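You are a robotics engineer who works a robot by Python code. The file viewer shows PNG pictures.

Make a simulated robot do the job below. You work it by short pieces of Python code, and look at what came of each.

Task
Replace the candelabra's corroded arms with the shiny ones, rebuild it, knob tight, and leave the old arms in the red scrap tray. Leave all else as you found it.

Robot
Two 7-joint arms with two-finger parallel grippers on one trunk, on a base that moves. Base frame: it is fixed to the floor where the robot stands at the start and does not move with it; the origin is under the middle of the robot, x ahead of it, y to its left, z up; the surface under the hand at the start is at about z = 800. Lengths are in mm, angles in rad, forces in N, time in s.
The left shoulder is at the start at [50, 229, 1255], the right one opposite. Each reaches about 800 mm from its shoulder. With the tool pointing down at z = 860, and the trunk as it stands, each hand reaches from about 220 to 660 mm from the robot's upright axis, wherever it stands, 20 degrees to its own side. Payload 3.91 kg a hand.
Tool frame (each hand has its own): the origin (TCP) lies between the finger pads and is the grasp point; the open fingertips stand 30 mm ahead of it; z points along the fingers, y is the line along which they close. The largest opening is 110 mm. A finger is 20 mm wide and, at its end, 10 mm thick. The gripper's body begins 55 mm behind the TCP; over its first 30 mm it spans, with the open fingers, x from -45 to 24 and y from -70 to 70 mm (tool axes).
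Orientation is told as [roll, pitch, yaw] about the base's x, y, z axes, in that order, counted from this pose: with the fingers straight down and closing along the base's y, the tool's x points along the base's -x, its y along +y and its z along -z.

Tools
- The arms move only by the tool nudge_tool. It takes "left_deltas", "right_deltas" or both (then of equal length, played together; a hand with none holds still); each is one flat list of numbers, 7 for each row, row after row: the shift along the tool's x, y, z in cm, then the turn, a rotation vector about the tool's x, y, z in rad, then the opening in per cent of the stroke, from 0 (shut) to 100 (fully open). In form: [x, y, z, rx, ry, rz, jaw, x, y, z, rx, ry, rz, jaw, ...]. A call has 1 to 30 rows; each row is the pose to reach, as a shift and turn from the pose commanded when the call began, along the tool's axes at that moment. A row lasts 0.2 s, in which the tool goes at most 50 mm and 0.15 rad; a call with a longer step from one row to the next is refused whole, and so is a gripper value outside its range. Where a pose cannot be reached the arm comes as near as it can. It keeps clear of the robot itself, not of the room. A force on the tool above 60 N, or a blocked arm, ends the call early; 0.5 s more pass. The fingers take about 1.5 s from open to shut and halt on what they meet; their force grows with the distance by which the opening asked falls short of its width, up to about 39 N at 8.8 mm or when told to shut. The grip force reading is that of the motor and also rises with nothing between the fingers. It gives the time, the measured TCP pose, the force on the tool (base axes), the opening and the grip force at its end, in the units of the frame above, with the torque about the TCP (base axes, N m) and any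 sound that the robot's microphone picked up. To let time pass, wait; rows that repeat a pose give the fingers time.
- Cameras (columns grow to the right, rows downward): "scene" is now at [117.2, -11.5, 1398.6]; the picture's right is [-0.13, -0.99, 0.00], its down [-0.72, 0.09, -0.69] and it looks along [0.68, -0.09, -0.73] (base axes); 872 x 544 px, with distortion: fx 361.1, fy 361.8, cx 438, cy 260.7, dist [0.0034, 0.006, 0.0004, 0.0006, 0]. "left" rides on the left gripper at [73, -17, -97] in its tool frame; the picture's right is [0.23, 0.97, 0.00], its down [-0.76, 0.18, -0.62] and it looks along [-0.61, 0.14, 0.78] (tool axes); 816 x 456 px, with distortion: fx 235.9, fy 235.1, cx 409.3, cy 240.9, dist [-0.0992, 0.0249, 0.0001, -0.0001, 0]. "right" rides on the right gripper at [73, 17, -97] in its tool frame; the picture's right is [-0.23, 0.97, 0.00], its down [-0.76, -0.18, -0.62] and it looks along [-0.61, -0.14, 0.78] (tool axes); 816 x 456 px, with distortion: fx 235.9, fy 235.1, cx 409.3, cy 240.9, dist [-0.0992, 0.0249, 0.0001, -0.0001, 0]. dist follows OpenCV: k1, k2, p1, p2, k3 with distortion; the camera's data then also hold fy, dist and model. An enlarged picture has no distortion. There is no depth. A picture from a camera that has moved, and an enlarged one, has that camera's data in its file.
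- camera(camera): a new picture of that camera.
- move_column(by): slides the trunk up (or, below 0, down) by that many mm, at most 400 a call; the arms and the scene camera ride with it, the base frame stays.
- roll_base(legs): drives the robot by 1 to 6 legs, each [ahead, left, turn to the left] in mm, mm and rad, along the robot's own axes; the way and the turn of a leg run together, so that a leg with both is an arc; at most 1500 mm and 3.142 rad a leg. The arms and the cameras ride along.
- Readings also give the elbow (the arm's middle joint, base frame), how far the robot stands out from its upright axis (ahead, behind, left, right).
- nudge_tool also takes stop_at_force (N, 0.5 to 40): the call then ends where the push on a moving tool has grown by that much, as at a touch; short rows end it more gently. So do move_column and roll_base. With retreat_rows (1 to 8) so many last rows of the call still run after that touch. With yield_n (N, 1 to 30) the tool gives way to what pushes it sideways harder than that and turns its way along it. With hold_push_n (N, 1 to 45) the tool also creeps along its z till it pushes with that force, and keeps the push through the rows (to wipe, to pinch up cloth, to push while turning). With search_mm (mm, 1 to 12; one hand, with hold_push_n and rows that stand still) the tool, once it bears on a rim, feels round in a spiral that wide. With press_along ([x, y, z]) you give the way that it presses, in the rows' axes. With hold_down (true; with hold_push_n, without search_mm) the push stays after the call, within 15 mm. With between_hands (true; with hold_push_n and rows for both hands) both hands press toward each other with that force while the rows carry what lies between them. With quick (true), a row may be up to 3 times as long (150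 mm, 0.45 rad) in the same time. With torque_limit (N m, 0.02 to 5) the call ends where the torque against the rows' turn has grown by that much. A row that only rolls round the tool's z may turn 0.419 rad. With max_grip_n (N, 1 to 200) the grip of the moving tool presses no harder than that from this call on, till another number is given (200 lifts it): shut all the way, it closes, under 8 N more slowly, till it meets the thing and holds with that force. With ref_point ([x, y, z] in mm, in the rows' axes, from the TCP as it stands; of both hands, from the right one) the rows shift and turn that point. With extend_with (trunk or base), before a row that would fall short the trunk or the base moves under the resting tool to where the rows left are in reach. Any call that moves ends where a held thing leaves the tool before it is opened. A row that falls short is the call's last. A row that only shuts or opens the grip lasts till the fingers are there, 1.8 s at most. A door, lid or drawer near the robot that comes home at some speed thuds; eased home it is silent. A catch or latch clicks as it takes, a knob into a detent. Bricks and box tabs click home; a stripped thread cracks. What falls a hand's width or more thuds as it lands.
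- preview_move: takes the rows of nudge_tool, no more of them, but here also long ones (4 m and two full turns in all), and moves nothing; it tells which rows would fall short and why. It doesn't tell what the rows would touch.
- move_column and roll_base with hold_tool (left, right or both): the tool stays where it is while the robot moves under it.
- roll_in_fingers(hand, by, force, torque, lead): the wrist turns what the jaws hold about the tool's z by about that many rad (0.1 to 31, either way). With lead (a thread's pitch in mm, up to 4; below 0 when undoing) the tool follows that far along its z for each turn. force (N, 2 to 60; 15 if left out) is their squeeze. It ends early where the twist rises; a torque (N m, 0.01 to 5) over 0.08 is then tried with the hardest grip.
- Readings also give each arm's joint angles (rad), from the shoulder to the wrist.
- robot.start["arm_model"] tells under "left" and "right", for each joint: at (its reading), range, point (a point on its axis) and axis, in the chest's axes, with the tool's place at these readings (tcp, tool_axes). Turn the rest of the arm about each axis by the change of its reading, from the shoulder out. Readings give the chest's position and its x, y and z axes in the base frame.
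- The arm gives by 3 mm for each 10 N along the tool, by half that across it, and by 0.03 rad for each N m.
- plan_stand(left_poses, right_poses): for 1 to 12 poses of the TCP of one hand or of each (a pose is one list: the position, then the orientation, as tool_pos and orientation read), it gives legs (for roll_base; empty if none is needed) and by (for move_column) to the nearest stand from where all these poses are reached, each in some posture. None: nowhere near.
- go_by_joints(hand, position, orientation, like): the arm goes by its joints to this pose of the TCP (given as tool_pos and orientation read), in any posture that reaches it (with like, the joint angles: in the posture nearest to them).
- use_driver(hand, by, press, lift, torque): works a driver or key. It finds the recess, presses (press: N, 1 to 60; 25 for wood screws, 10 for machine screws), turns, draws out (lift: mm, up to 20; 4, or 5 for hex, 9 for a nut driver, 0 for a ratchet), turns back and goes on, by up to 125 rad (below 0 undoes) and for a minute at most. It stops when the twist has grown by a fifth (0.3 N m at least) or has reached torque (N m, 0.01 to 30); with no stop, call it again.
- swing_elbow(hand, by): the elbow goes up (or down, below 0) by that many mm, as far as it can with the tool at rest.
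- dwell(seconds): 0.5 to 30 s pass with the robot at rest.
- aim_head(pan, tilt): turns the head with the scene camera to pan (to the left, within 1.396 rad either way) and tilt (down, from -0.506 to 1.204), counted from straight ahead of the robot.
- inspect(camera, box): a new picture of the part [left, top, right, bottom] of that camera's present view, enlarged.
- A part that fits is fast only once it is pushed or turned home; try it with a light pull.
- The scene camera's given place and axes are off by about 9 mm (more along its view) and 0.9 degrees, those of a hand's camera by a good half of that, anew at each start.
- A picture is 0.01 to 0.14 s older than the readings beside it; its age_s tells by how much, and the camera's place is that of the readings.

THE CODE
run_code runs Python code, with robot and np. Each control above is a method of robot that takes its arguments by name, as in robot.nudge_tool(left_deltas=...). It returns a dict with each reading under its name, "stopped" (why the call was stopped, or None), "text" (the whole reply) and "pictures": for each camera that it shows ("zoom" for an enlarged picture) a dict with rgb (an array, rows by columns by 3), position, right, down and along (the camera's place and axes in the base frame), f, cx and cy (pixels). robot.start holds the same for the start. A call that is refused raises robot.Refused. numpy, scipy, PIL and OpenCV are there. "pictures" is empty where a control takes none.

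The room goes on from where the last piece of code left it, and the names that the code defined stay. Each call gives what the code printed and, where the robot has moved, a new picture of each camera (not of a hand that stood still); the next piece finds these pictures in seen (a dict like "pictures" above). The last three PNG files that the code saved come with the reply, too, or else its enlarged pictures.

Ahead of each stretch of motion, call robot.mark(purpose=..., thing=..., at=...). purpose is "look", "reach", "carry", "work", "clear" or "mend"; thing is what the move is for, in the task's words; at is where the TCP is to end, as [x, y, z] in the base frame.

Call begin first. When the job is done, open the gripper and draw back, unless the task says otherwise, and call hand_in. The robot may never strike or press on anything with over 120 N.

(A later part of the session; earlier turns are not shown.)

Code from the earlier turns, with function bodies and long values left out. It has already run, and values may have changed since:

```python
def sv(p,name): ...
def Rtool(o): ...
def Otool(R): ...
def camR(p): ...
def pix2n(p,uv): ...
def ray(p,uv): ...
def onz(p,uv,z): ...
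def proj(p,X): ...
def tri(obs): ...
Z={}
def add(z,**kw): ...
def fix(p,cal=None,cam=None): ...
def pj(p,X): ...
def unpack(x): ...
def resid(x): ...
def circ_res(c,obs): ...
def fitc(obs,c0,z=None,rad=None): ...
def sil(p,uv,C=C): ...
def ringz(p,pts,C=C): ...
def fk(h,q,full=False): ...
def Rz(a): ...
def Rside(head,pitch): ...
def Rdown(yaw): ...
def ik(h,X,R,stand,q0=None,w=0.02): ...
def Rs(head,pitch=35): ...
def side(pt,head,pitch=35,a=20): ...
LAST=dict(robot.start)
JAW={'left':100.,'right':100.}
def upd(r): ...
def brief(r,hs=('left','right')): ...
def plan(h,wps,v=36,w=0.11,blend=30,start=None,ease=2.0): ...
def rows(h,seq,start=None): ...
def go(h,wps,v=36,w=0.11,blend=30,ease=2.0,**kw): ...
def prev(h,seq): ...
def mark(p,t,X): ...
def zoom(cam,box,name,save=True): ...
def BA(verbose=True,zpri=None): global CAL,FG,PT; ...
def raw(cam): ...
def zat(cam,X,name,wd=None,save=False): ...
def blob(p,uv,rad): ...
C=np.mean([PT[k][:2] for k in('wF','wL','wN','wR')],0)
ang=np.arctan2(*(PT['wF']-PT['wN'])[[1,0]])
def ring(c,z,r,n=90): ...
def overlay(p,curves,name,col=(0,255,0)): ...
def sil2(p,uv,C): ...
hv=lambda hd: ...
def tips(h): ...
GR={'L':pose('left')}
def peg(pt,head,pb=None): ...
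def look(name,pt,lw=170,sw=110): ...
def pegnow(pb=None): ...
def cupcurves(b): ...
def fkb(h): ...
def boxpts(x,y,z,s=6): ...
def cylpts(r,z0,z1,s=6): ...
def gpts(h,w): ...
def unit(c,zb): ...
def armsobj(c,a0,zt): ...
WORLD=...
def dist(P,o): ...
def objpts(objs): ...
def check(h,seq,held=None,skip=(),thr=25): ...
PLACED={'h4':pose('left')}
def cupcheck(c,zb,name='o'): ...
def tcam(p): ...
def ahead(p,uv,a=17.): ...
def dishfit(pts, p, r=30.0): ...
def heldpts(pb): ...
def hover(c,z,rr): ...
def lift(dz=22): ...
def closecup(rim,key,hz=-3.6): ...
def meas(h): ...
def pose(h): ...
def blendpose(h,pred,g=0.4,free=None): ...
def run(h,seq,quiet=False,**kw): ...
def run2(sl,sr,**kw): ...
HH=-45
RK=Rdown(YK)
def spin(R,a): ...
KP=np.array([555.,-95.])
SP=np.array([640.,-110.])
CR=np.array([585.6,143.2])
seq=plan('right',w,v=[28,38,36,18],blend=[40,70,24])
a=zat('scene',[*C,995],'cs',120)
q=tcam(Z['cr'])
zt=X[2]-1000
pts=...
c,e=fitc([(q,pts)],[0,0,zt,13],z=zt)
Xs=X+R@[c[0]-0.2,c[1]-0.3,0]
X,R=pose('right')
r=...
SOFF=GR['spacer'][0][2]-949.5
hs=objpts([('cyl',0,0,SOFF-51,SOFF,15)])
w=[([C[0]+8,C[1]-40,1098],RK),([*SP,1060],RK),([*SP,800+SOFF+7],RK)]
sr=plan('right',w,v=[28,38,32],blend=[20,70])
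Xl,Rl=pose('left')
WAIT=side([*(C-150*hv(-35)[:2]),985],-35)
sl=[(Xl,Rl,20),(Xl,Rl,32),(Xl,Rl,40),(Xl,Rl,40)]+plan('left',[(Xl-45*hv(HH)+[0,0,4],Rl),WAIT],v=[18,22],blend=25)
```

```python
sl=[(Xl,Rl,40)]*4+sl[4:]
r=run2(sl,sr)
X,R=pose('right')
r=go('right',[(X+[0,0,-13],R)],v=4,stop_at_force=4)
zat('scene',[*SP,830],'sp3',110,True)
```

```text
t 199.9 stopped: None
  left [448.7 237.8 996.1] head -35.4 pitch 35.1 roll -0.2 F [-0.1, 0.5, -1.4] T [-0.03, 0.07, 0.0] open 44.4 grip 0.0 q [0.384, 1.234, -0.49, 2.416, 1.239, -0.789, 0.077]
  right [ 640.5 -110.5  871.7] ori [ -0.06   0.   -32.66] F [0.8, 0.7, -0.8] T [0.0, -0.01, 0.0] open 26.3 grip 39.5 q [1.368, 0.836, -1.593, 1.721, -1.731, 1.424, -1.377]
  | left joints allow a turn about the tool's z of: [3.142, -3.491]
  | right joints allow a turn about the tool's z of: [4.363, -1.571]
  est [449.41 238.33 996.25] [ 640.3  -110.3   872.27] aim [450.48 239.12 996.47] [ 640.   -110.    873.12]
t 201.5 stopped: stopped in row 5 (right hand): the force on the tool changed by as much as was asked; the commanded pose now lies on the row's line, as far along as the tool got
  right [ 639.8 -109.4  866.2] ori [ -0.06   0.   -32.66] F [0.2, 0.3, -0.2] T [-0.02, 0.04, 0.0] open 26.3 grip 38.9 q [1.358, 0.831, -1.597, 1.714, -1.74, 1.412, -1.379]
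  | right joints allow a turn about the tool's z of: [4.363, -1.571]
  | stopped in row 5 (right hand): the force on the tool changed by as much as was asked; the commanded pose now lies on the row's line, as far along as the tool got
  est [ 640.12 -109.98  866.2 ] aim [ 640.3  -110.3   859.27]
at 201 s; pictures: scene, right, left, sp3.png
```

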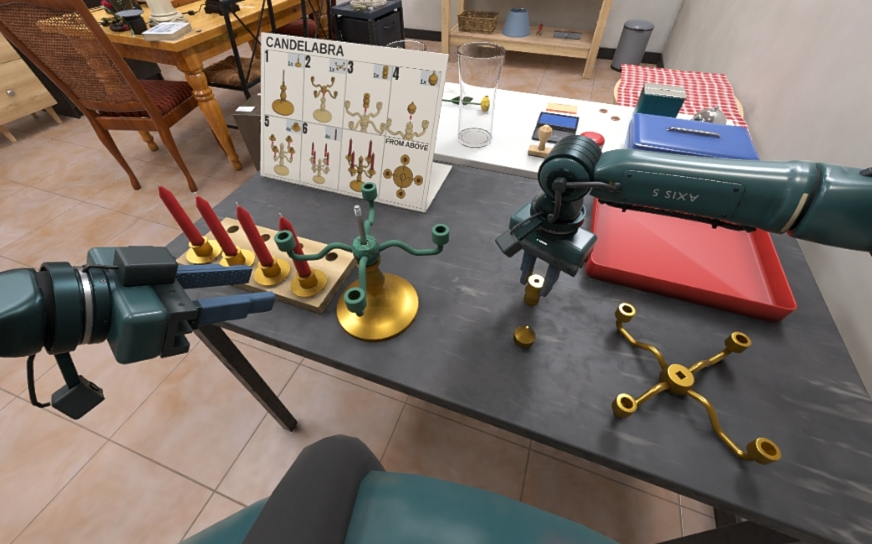

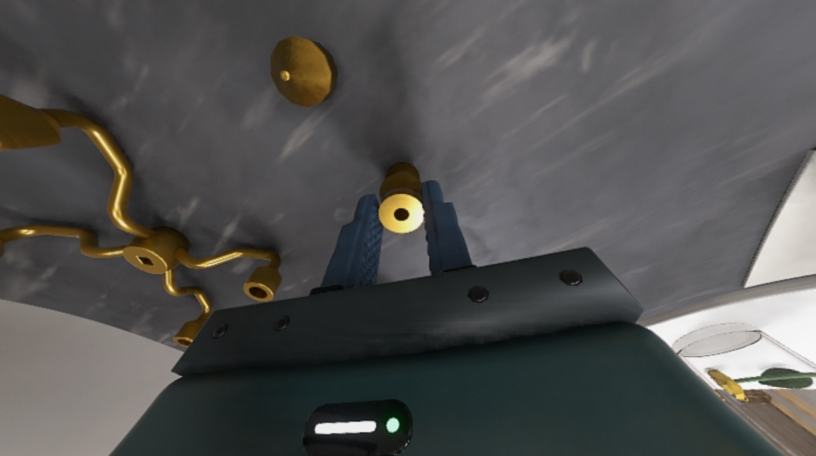

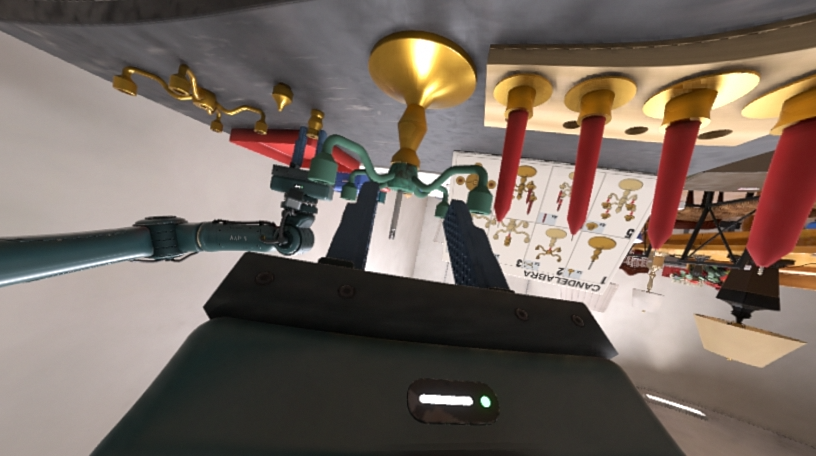

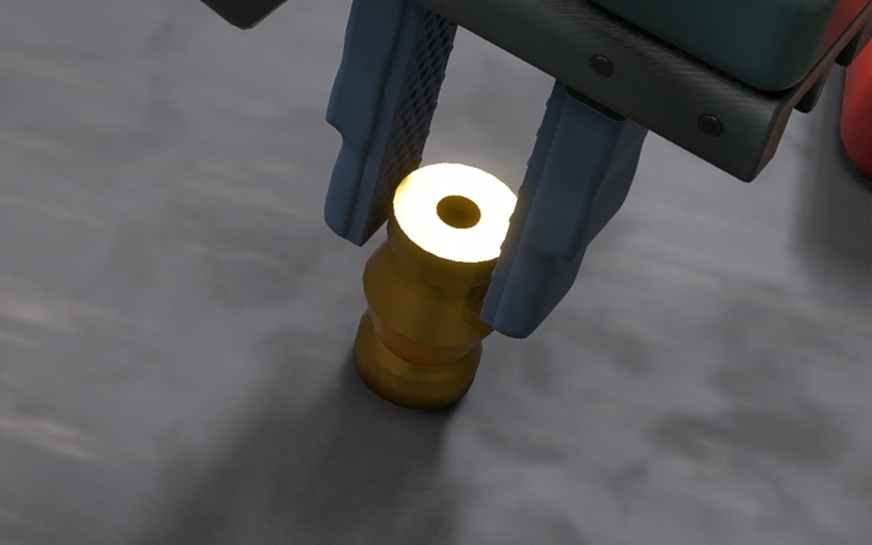

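```python
PLACED['spacer']=pose('right'); WORLD['spacer']=[('cyl',*SP,800,851,15)]
a=zoom('left',[340,135,470,245],'hubL')
b=zoom('scene',[270,175,460,320],'hubS')
pl=fix(Z['l3'])
for nm,uv in(('top',(52,108)),('top',(176,130)),('mid',(193,60)),('low',(186,20))): print(nm,sil2(pl,uv,C))
overlay(a,[ring(C,949.5,16),ring(C,934.5,19),ring(C,919.5,16),ring(C,1011.6,3)],'ol')
```

```text
top (np.float64(-15.101036955241645), np.float64(949.8417733658316))
top (np.float64(17.014282687459584), np.float64(945.256320111143))
mid (np.float64(18.526336631046625), np.float64(924.0772523527571))
low (np.float64(14.895800624348478), np.float64(913.5725711030234))
at 201 s; pictures: hubL.png, hubS.png, ol.png
```

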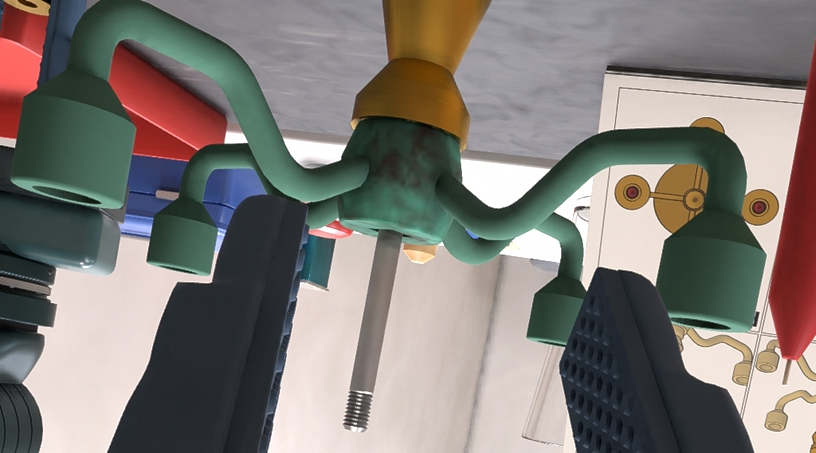

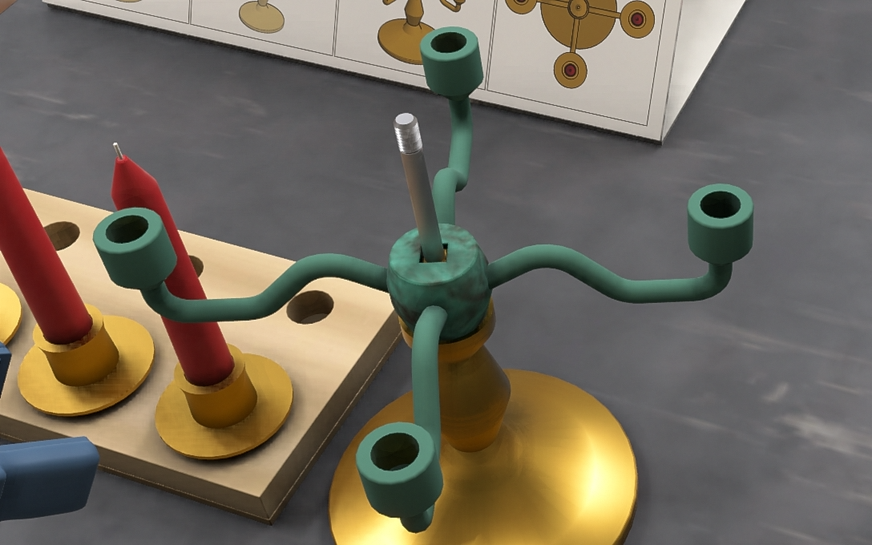

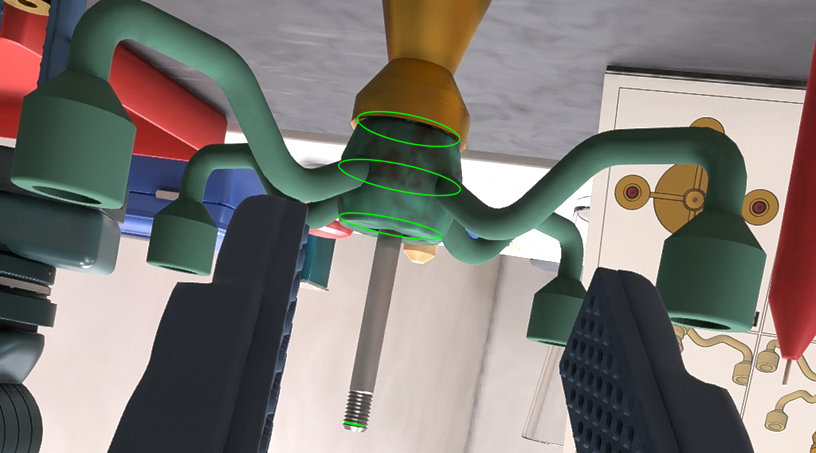

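```python
X,R=pose('right'); CR=np.array([585.8,143.5]); YH=np.degrees(ang)-45; RH=Rdown(YH)
mark('clear','spacer on the table',X)
r=run('right',[(X,R,42)],quiet=True)
w=[(X+[0,0,50],R,46),([SP[0]-10,SP[1]+40,1060],RH,50),([*CR,1066],RH,50),([*CR,964],RH,50)]
seq=plan('right',w,v=[26,38,36,22],blend=[30,70,22]); check('right',seq,thr=30)
mark('reach','corroded arms',[*CR,960.5])
r=run('right',seq)
a=zat('right',[*C,960],'cr',190); overlay(a,[ring(CR,949.5,16),ring(CR,1011.6,3)]+tips('right'),'or')
a=zoom('left',[340,135,470,245],'hubL')
```

```text
18 rows; near: fingers-old 7@16.0, body-col 7@17.0, fingers-spacer 8@-0.5, fingers-base 17@17.0, fingers-col 22@11.5
t 205.9 stopped: None
  right [585.5 143.9 964.5] ori [  0.    -0.06 -32.66] F [0.4, 0.4, -0.6] T [-0.01, -0.03, -0.02] open 54.2 grip 0.1 q [1.552, 0.098, -1.546, 1.292, -1.597, 1.587, -1.082]
  | right joints allow a turn about the tool's z of: [4.014, -1.92]
  est [585.62 143.74 964.3 ] aim [585.8 143.5 964. ]
at 206 s; pictures: scene, right, or.png, hubL.png
```

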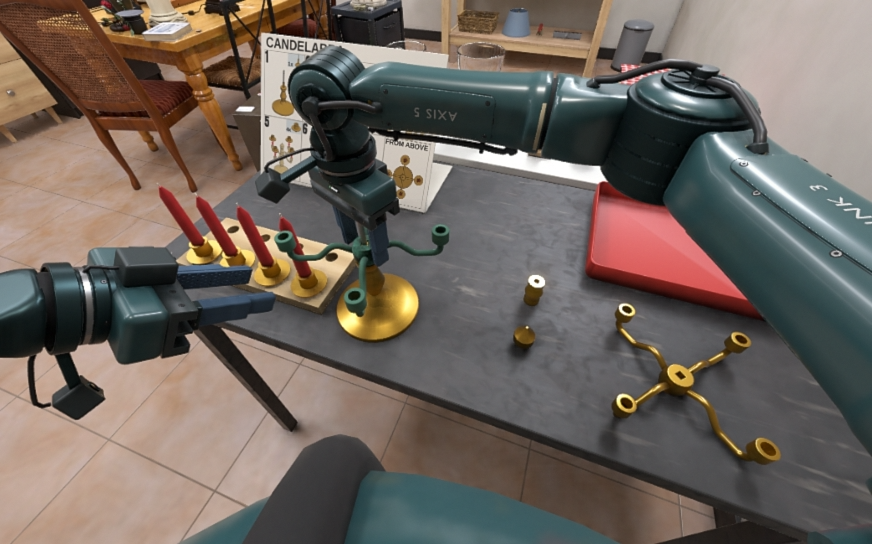

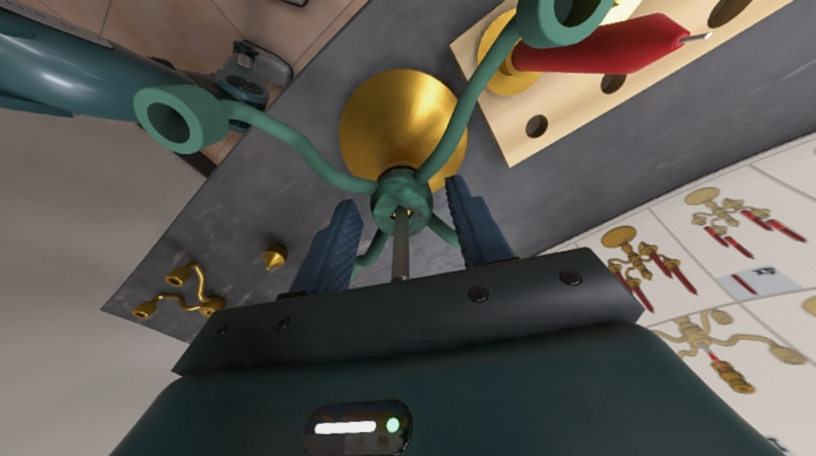

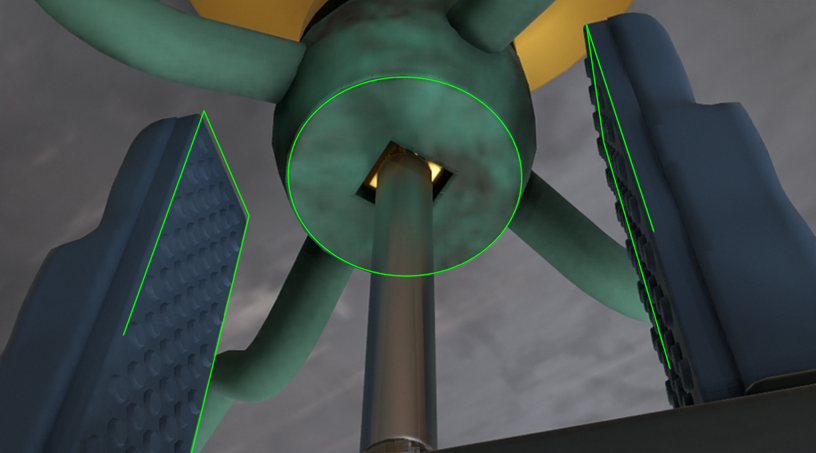

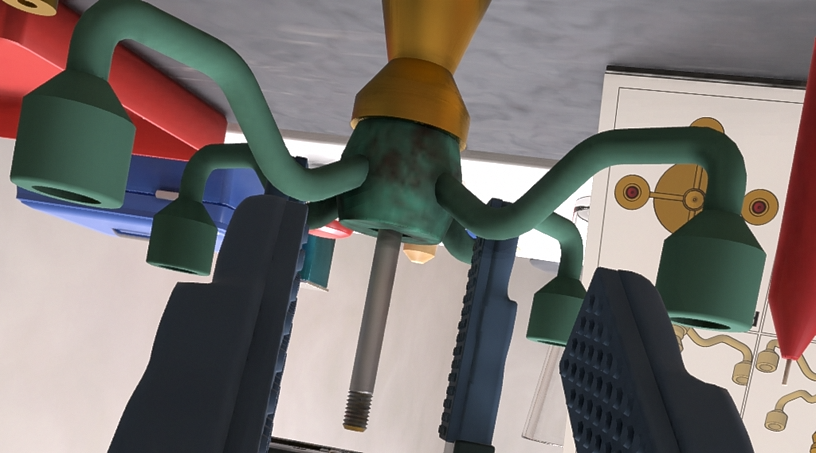

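```python
X,R=pose('right'); Xs=X+[0,0,-4]
r=run('right',[(X+[0,0,-2.5],R,48),(Xs,R,44),(Xs,R,0)]); GR['old']=pose('right')
zoom('right',[330,150,470,260],'old0',False); zoom('right',[120,70,260,170],'old0N',False); zoom('right',[490,0,640,70],'old0L',False); P_old=raw('right')
X,R=pose('right')
mark('carry','corroded arms',[790,-372,845])
if 33<r['right_opening']<41:
    r=go('right',[(X+[0,0,104],R)],v=8,stop_at_force=8)
    zoom('right',[330,130,470,240],'old1'); zat('scene',[*C,975],'old2',190,True); zoom('left',[340,135,470,275],'old3')
```

```text
t 207.0 stopped: None
  right [584.8 144.2 960. ] ori [  0.11  -0.06 -32.66] F [-0.3, -0.1, 0.1] T [0.02, 0.0, 0.0] open 34.8 grip 39.1 q [1.545, 0.098, -1.552, 1.295, -1.602, 1.58, -1.08]
  | right joints allow a turn about the tool's z of: [4.014, -1.92]
  est [585.33 143.9  960.19] aim [585.62 143.74 960.3 ]
t 211.8 stopped: None
  right [ 585.3  143.5 1065.2] ori [  0.    -0.06 -32.66] F [-0.4, -0.4, -5.2] T [-0.03, -0.01, 0.01] open 34.8 grip 39.0 q [1.71, 0.077, -1.447, 1.239, -1.484, 1.744, -1.098]
  | right joints allow a turn about the tool's z of: [4.189, -1.745]
  est [ 585.31  143.66 1064.8 ] aim [ 585.33  143.9  1064.19]
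at 212 s; pictures: scene, right, old1.png, old2.png, old3.png
```

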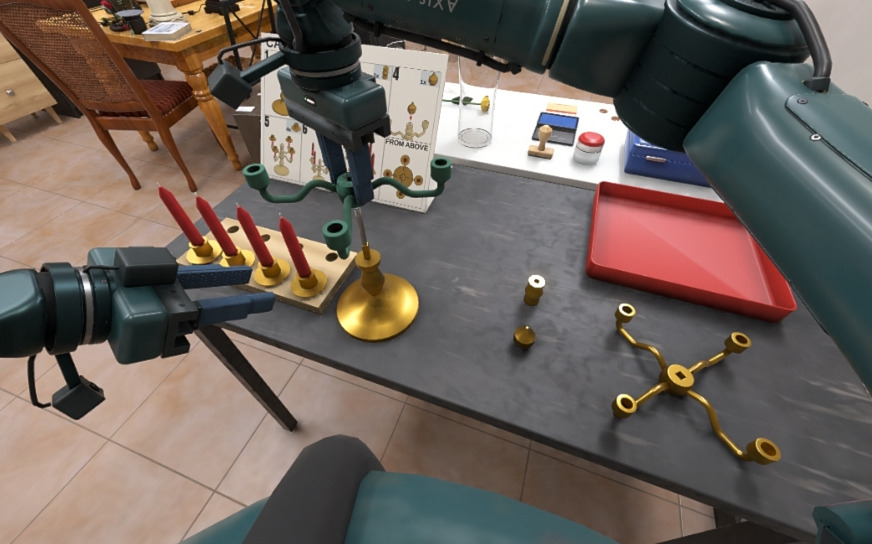

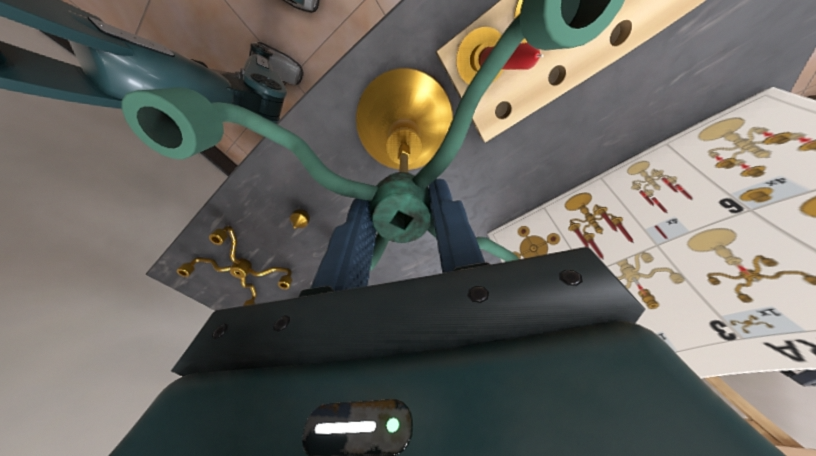

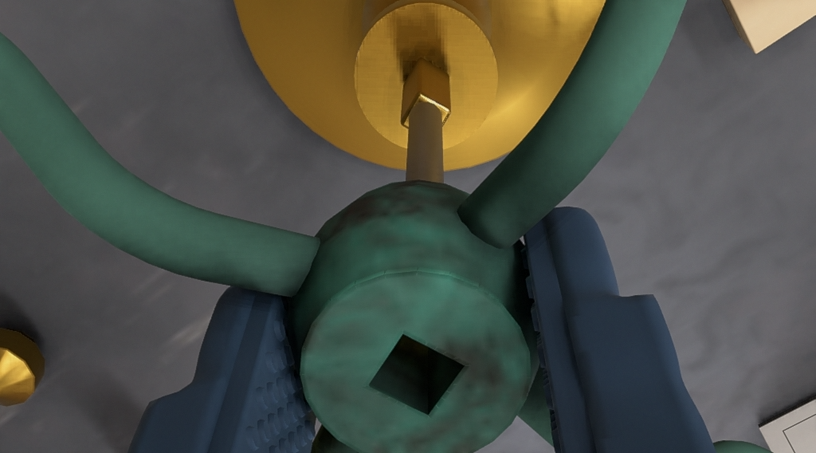

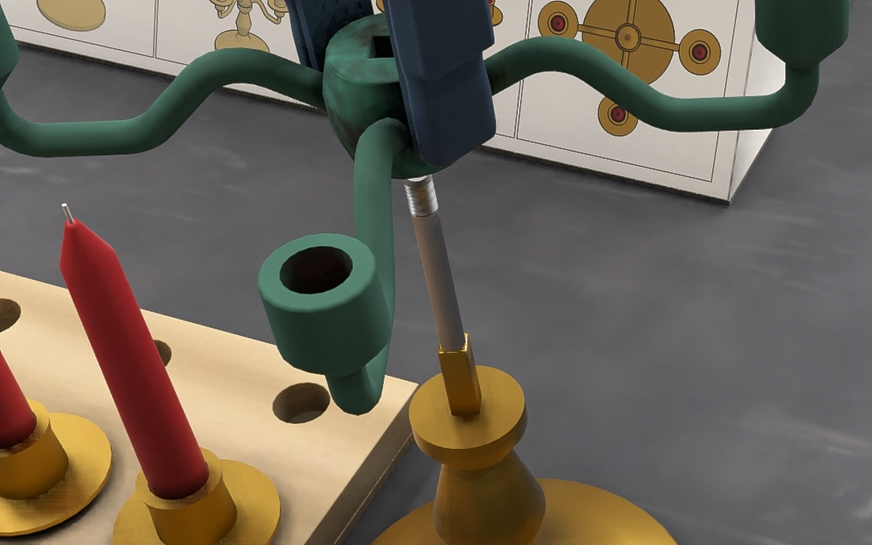

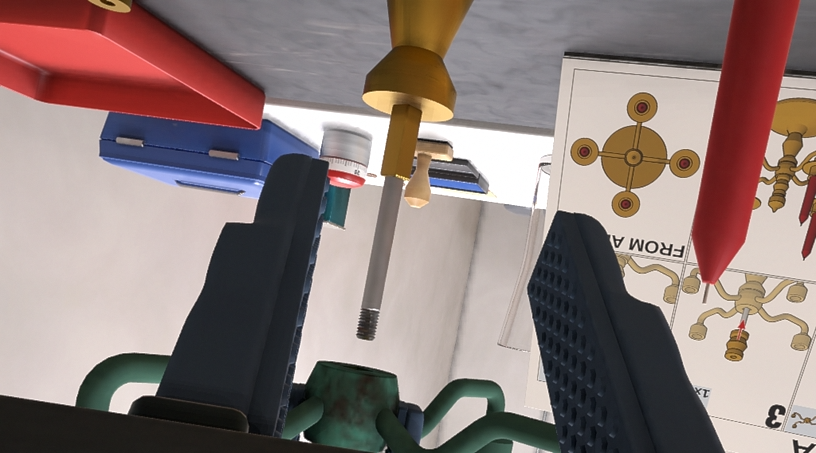

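```python
zoom('right',[330,150,470,260],'oldH',False); zoom('right',[110,70,250,170],'oldN',True); zoom('right',[490,0,640,70],'oldL',False)
pt=fix(Z['s_tray']); TR=onz(pt,[(100,403),(790,424),(645,91),(82,77)],837); print(TR,TR.mean(0))
tc=TR.mean(0); ta=np.radians(-10.7); ex=np.array([np.cos(ta),np.sin(ta),0]); ey=np.array([-np.sin(ta),np.cos(ta),0])
WORLD['tray']=[('box',np.r_[(tc+s*128*ex)[:2],818],ta,np.array([4,152,19])) for s in(1,-1)]+[('box',np.r_[(tc+s*149*ey)[:2],818],ta,np.array([131,4,19])) for s in(1,-1)]
WORLD.pop('old'); WORLD['col']=[('cyl',*C,919,1012,5)]
AOFF=GR['old'][0][2]-919.5
X,R=pose('right')
ha=(objpts(armsobj(X,ang,X[2]-AOFF+30))-X)@R
TT=(tc-16*ex)[:2]; print(TT,AOFF)
w=[([C[0]+15,C[1]-50,1075],RH),([740,-290,985],Rdown(-18)),([*TT,915],Rdown(-13)),([*TT,804+AOFF+8],Rdown(-13))]
seq=plan('right',w,v=[26,36,32,22],blend=[25,80,35]); check('right',seq,ha,thr=50); prev('right',seq+[(seq[-1][0]+[0,0,-12],seq[-1][1],0)])
```

```text
[[ 708.9  -205.61  837.  ]
 [ 652.91 -500.27  837.  ]
 [ 906.56 -545.94  837.  ]
 [ 962.9  -253.44  837.  ]] [ 807.82 -376.32  837.  ]
[ 792.09 -373.35] 40.694999999999936
23 rows; near: held-table 12@22.0, held-col 13@3.5, held-tray 19@22.0, fingers-table 23@22.0, fingers-col 24@-0.5
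24 rows: every row is in reach
at 212 s; pictures: scene, oldN.png
```

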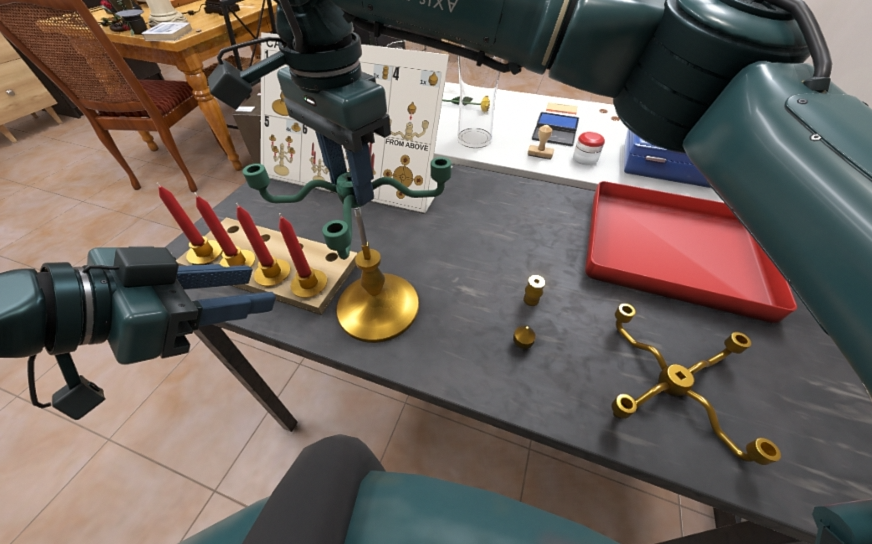

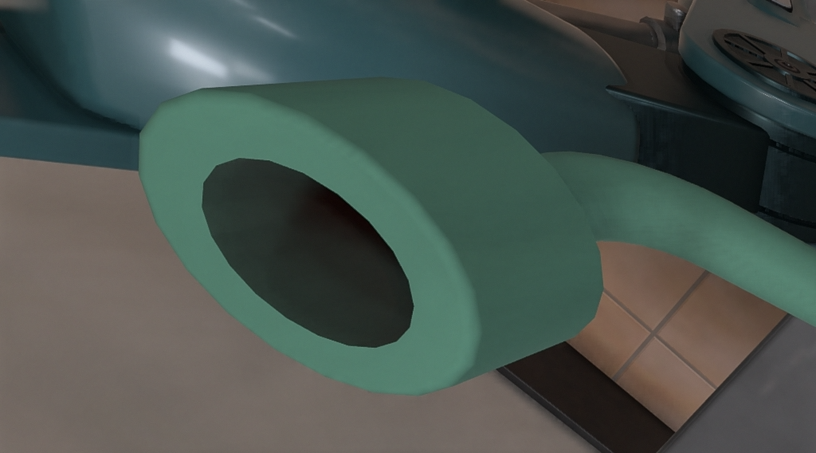

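```python
mark('carry','corroded arms',[*TT,804+AOFF])
r=run('right',seq)
X,R=pose('right')
if r['stopped'] is None: r=go('right',[(X+[0,0,-15],R)],v=4,stop_at_force=7)
print(LAST['chest position'])
zat('scene',[*TT,820],'tr1',230,True)
```

```text
t 216.7 stopped: None
  right [ 792.8 -374.4  850.5] ori [ -0.17   0.06 -13.06] F [0.1, -0.6, -4.9] T [0.04, 0.02, 0.02] open 34.8 grip 39.0 q [1.292, 0.906, -1.466, 0.768, -1.609, 1.368, -2.759]
  | right joints allow a turn about the tool's z of: [5.76, -0.175]
  est [ 792.52 -373.98  851.38] aim [ 792.09 -373.35  852.69]
t 218.2 stopped: stopped in row 5 (right hand): the force on the tool changed by as much as was asked; the commanded pose now lies on the row's line, as far along as the tool got
  right [ 792.7 -373.9  844.2] ori [  0.06  -0.11 -13.01] F [-0.7, -0.3, -2.2] T [0.0, -0.04, 0.01] open 34.8 grip 38.6 q [1.278, 0.899, -1.463, 0.754, -1.606, 1.351, -2.768]
  | right joints allow a turn about the tool's z of: [5.76, -0.175]
  | stopped in row 5 (right hand): the force on the tool changed by as much as was asked; the commanded pose now lies on the row's line, as far along as the tool got
  est [ 792.58 -373.95  844.2 ] aim [ 792.52 -373.98  836.38]
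[126.8, -30.9, 1159.1]
at 218 s; pictures: scene, right, tr1.png
```

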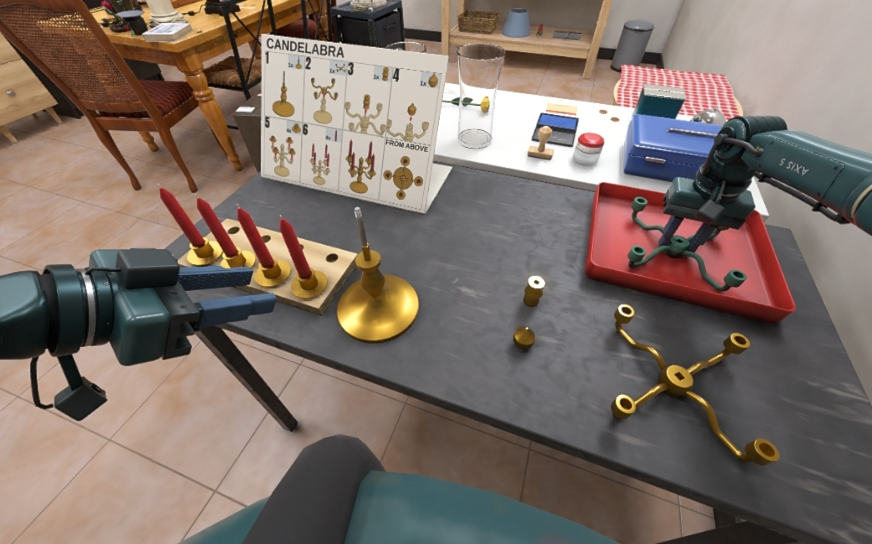

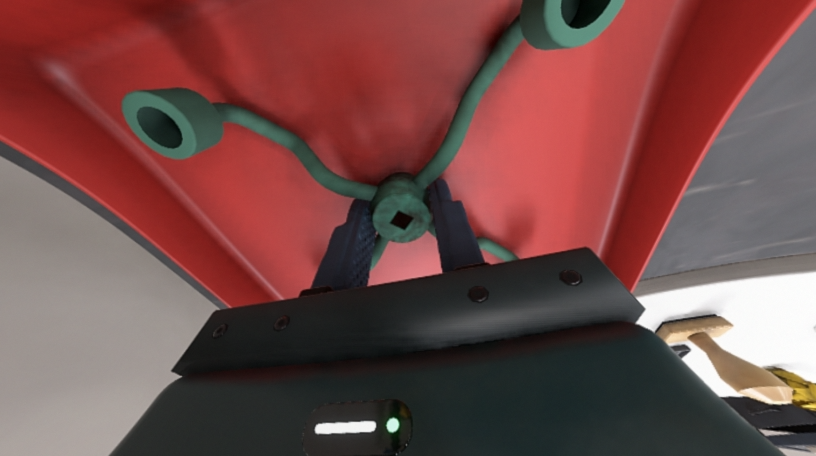

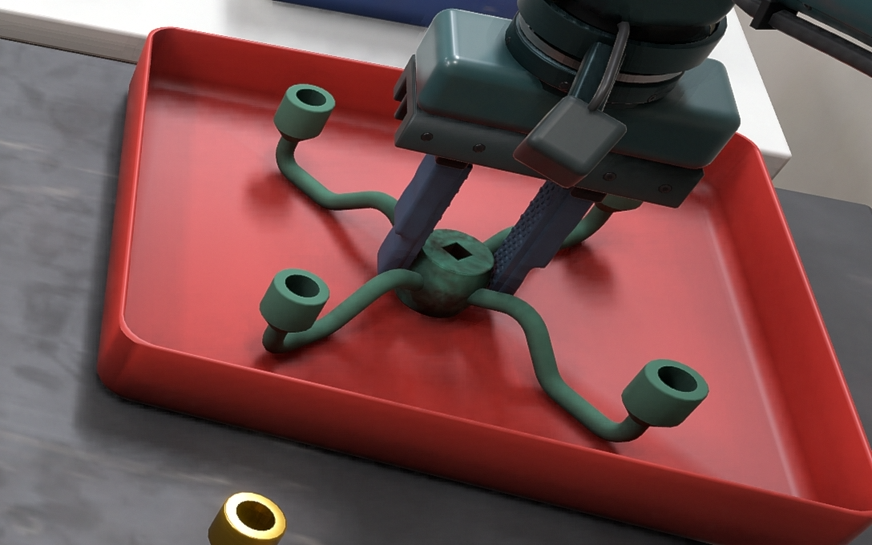

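```python
X,R=pose('right'); WORLD['old']=armsobj(X,np.radians(32),834)
a1=np.arctan2(*(PT['aFL']-PT['aNR'])[[1,0]]); a2=np.arctan2(*(PT['aNL']-PT['aFR'])[[1,0]])-np.pi/2; AN=np.degrees((a1+a2)/2); print(np.degrees([a1,a2]))
HB=np.mean([PT[k][:2] for k in('aFL','aFR','aNL','aNR')],0); RN=Rdown(AN-45)
mark('clear','corroded arms in the tray',X)
r=run('right',[(X,R,50)],quiet=True)
w=[(X+[-6,2,75],R,50),([*HB,925],RN,50),([*HB,845],RN,50)]
seq=plan('right',w,v=[24,38,22],blend=[35,35]); check('right',seq,thr=30)
mark('reach','shiny arms',[*HB,840.7])
r=run('right',seq)
a=zoom('right',[330,150,470,260],'cr'); zoom('right',[110,70,260,170],'crN'); zoom('right',[480,0,640,80],'crL')
```

```text
[34.14 34.24]
16 rows; near: fingers-old 7@0.5, fingers-new 7@14.5, fingers-table 15@15.0
t 222.7 stopped: None
  right [ 519.5 -300.7  845.5] ori [  0.23   0.11 -11.06] F [0.9, -0.4, 1.4] T [0.01, -0.03, -0.05] open 54.5 grip 0.0 q [1.1, 1.559, -1.56, 2.201, -1.859, 1.203, -1.957]
  | right joints allow a turn about the tool's z of: [4.887, -1.047]
  est [ 519.94 -301.13  845.3 ] aim [ 520.6  -301.78  845.  ]
at 223 s; pictures: scene, right, cr.png, crN.png, crL.png
```

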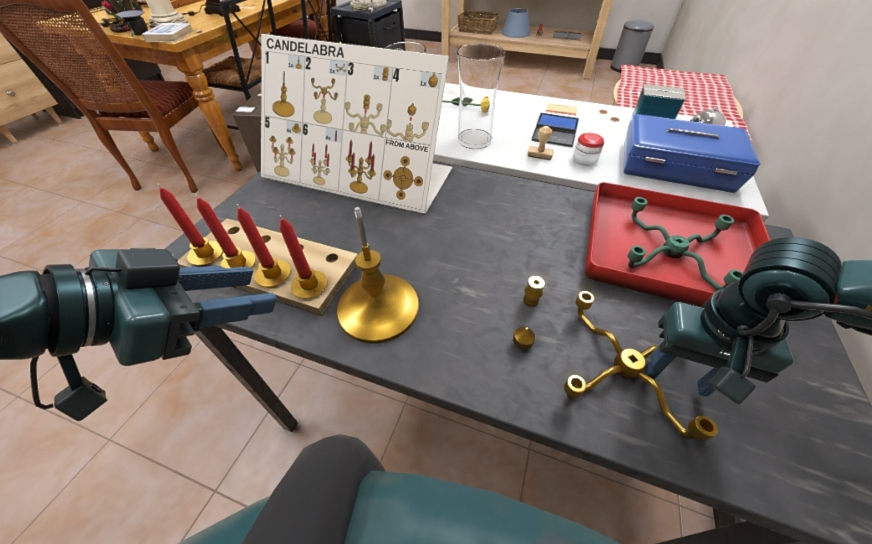

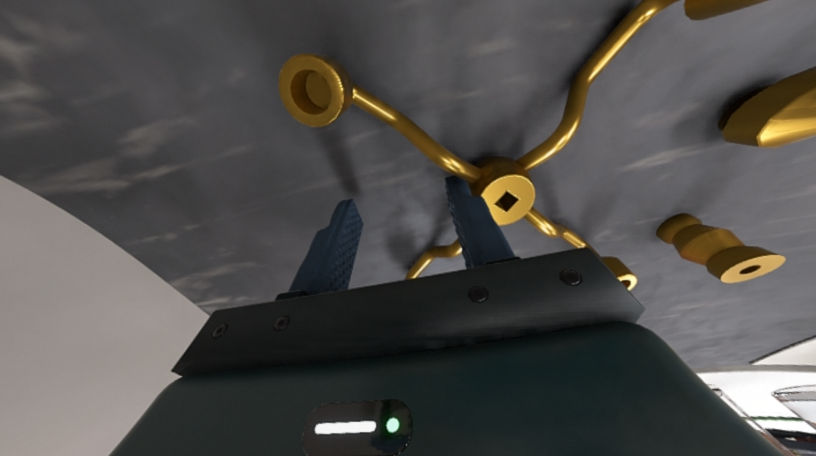

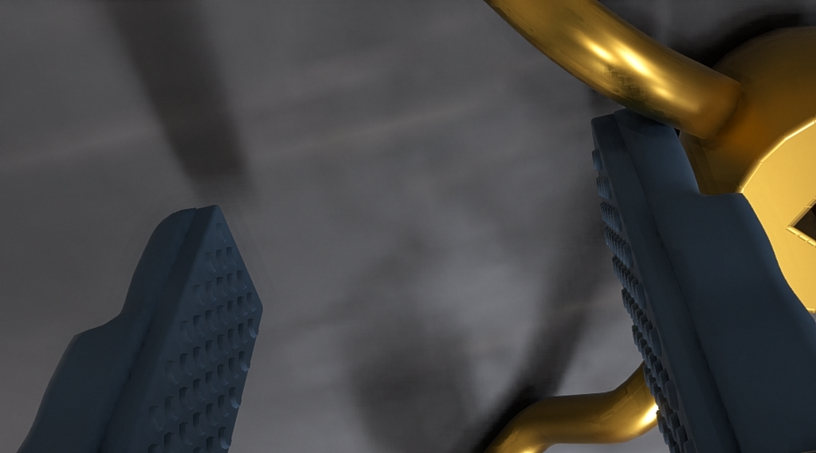

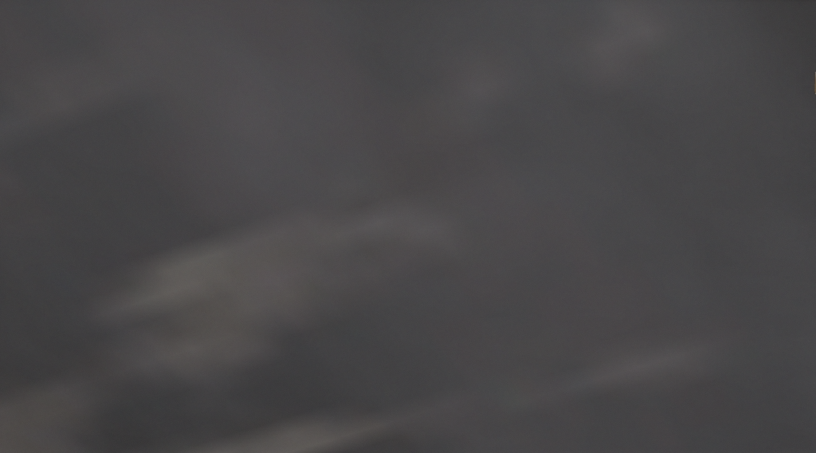

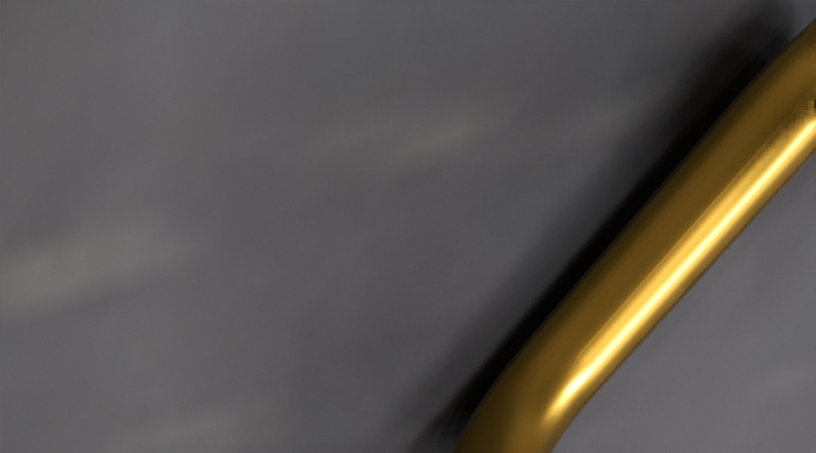

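```python
print(r['text'])
b=zoom('scene',[500,260,760,450],'sh1')
a=zoom('right',[440,140,580,250],'sh2')
c=zoom('scene',[570,170,810,330],'sh3'); overlay(c,[np.r_[TR,TR[:1]]],'sh3')
zoom('right',[260,40,380,140],'sh4',False)
```

```text
time_s: 222.7
left_tool_pos: [448.5, 237.8, 996.0]
left_orientation: [-0.005, -0.958, -0.611]
left_ft_force: [0.3, 1.0, -0.3]
left_torque: [0.01, 0.0, -0.01]
left_opening: 44.4
left_grip_force: 0.1
left_joint angles: [0.377, 1.234, -0.496, 2.414, 1.23, -0.782, 0.073]
left_elbow: [77.5, 501.0, 1060.4]
right_tool_pos: [519.5, -300.7, 845.5]
right_orientation: [0.004, 0.002, -0.193]
right_ft_force: [0.9, -0.4, 1.4]
right_torque: [0.01, -0.03, -0.05]
right_opening: 54.5
right_grip_force: 0.0
right_joint angles: [1.1, 1.559, -1.56, 2.201, -1.859, 1.203, -1.957]
right_elbow: [350.2, -525.7, 1148.0]
right joints allow a turn about the tool's z of: [4.887, -1.047]
trunk travel left (down, up): [-379.0, 124.0]
robot x, y, heading: [130.2, -31.0, 0.292]
stands out: [432.0, 295.0, 589.0, 601.0]
chest position: [126.6, -30.8, 1159.2]
chest axes: [[0.9567, 0.2909, 0.0], [-0.2909, 0.9567, 0.0], [0.0, 0.0, 1.0]]
head pan, tilt: [-0.129, 0.815]
at 223 s; pictures: sh1.png, sh2.png, sh3.png
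```

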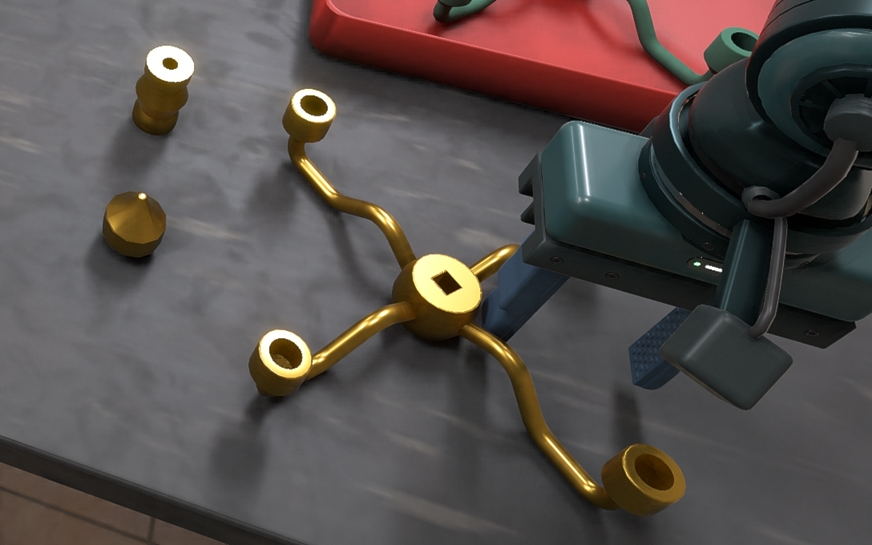

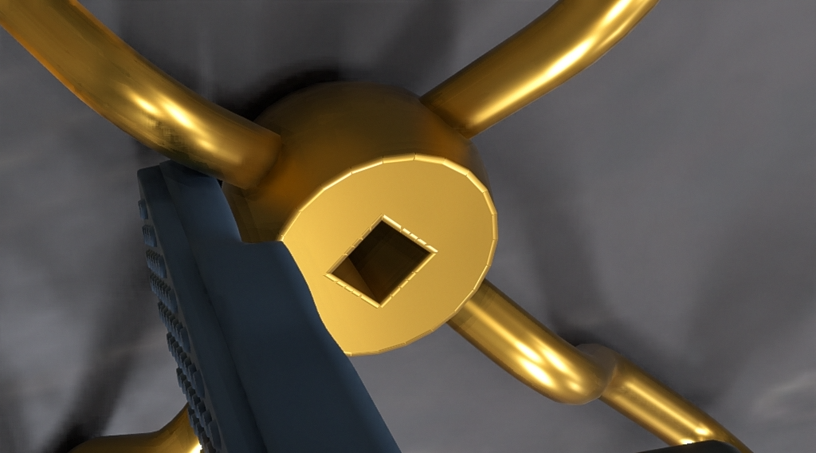

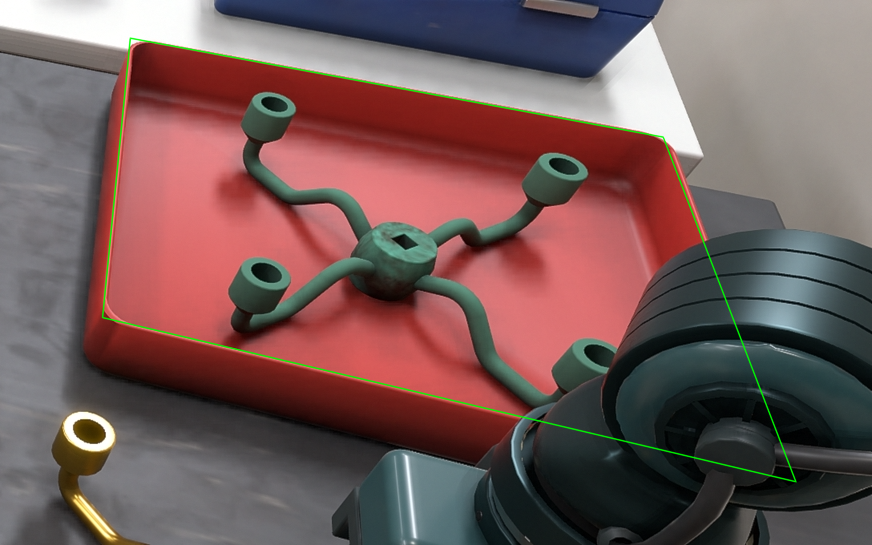

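```python
pb=fix(Z['sh1']); S=onz(pb,[(313.5,105),(285.5,352.5),(654,470)],848.3); print(S,onz(pb,(446,283),830.5))
print('angles',np.degrees(np.arctan2(*(S[0]-S[2])[[1,0]])),np.degrees(np.arctan2(*(S[1]-(S[0]+S[2])/2)[[1,0]]))-90,(S[0]+S[2])/2)
X,R=pose('right'); q=tcam(Z['sh2']); zt=X[2]-830
sq=onz(q,[(385,215),(438,252),(380,308),(324,275)],zt); print(sq,sq.mean(0))
c,e=fitc([(q,[(283,240),(320,192),(380,159),(440,157),(485,188),(497,235),(483,283),(448,321),(400,346),(350,355)])],[0,57,zt,16],z=zt); print(c,e)
print('base',X+R@c[:3],'diag',np.degrees(np.arctan2(*(R@(sq[1]-sq[3]))[[1,0]])),np.degrees(np.arctan2(*(R@(sq[2]-sq[0]))[[1,0]])))
p4=Z['sh4']; sv(p4,'sh4.png')
```

```text
[[ 624.05 -186.25  848.3 ]
 [ 478.39 -157.49  848.3 ]
 [ 449.94 -303.41  848.3 ]] [[ 536.17 -244.19  830.5 ]]
angles 33.93913838952591 33.85994457830887 [ 536.99 -244.83  848.3 ]
[[  2.33  59.51  15.3 ]
 [ -5.32  66.96  15.3 ]
 [-12.89  59.19  15.3 ]
 [ -5.25  51.23  15.3 ]] [-5.28 59.22 15.3 ]
[-5.21 59.44 15.3  15.7 ] 0.1924772854105572
base [ 536.28 -243.73  830.08] diag 78.85143313223847 -12.084014154623382
at 223 s; pictures: sh4.png
```

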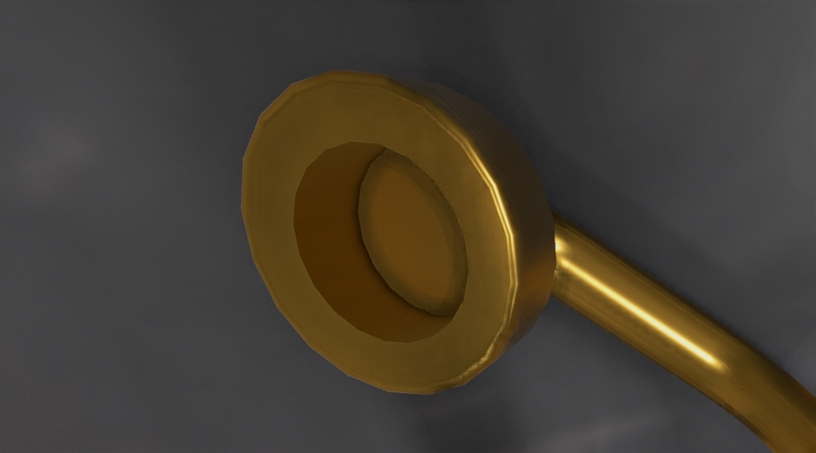

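```python
HB=np.array([536.4,-244.0]); RN=Rdown(33.9-45); WORLD['new']=armsobj(HB,np.radians(33.9),830.3)
X,R=pose('right')
w=[(X-2.5*R[:,1]+[0,0,30],R,50),([*HB,875],RN,50),([*HB,845],RN,50)]
seq=plan('right',w,v=[12,16,12],blend=[8,8]); check('right',seq,thr=30)
mark('mend','shiny arms',[*HB,840.7])
r=run('right',seq)
a=zoom('right',[330,150,470,260],'cr'); zoom('right',[110,70,260,170],'crN'); zoom('right',[490,0,640,70],'crL')
```

```text
11 rows; near: fingers-new -1@-0.5, fingers-table 15@10.0
t 225.2 stopped: None
  right [ 536.5 -244.   846. ] ori [  0.23   0.17 -10.94] F [0.6, -0.1, 0.1] T [-0.02, -0.01, 0.0] open 54.6 grip 0.0 q [1.143, 1.36, -1.566, 2.166, -1.883, 1.281, -1.803]
  | right joints allow a turn about the tool's z of: [4.712, -1.222]
  est [ 536.43 -244.    845.35] aim [ 536.4 -244.   845. ]
at 225 s; pictures: scene, right, cr.png, crN.png, crL.png
```

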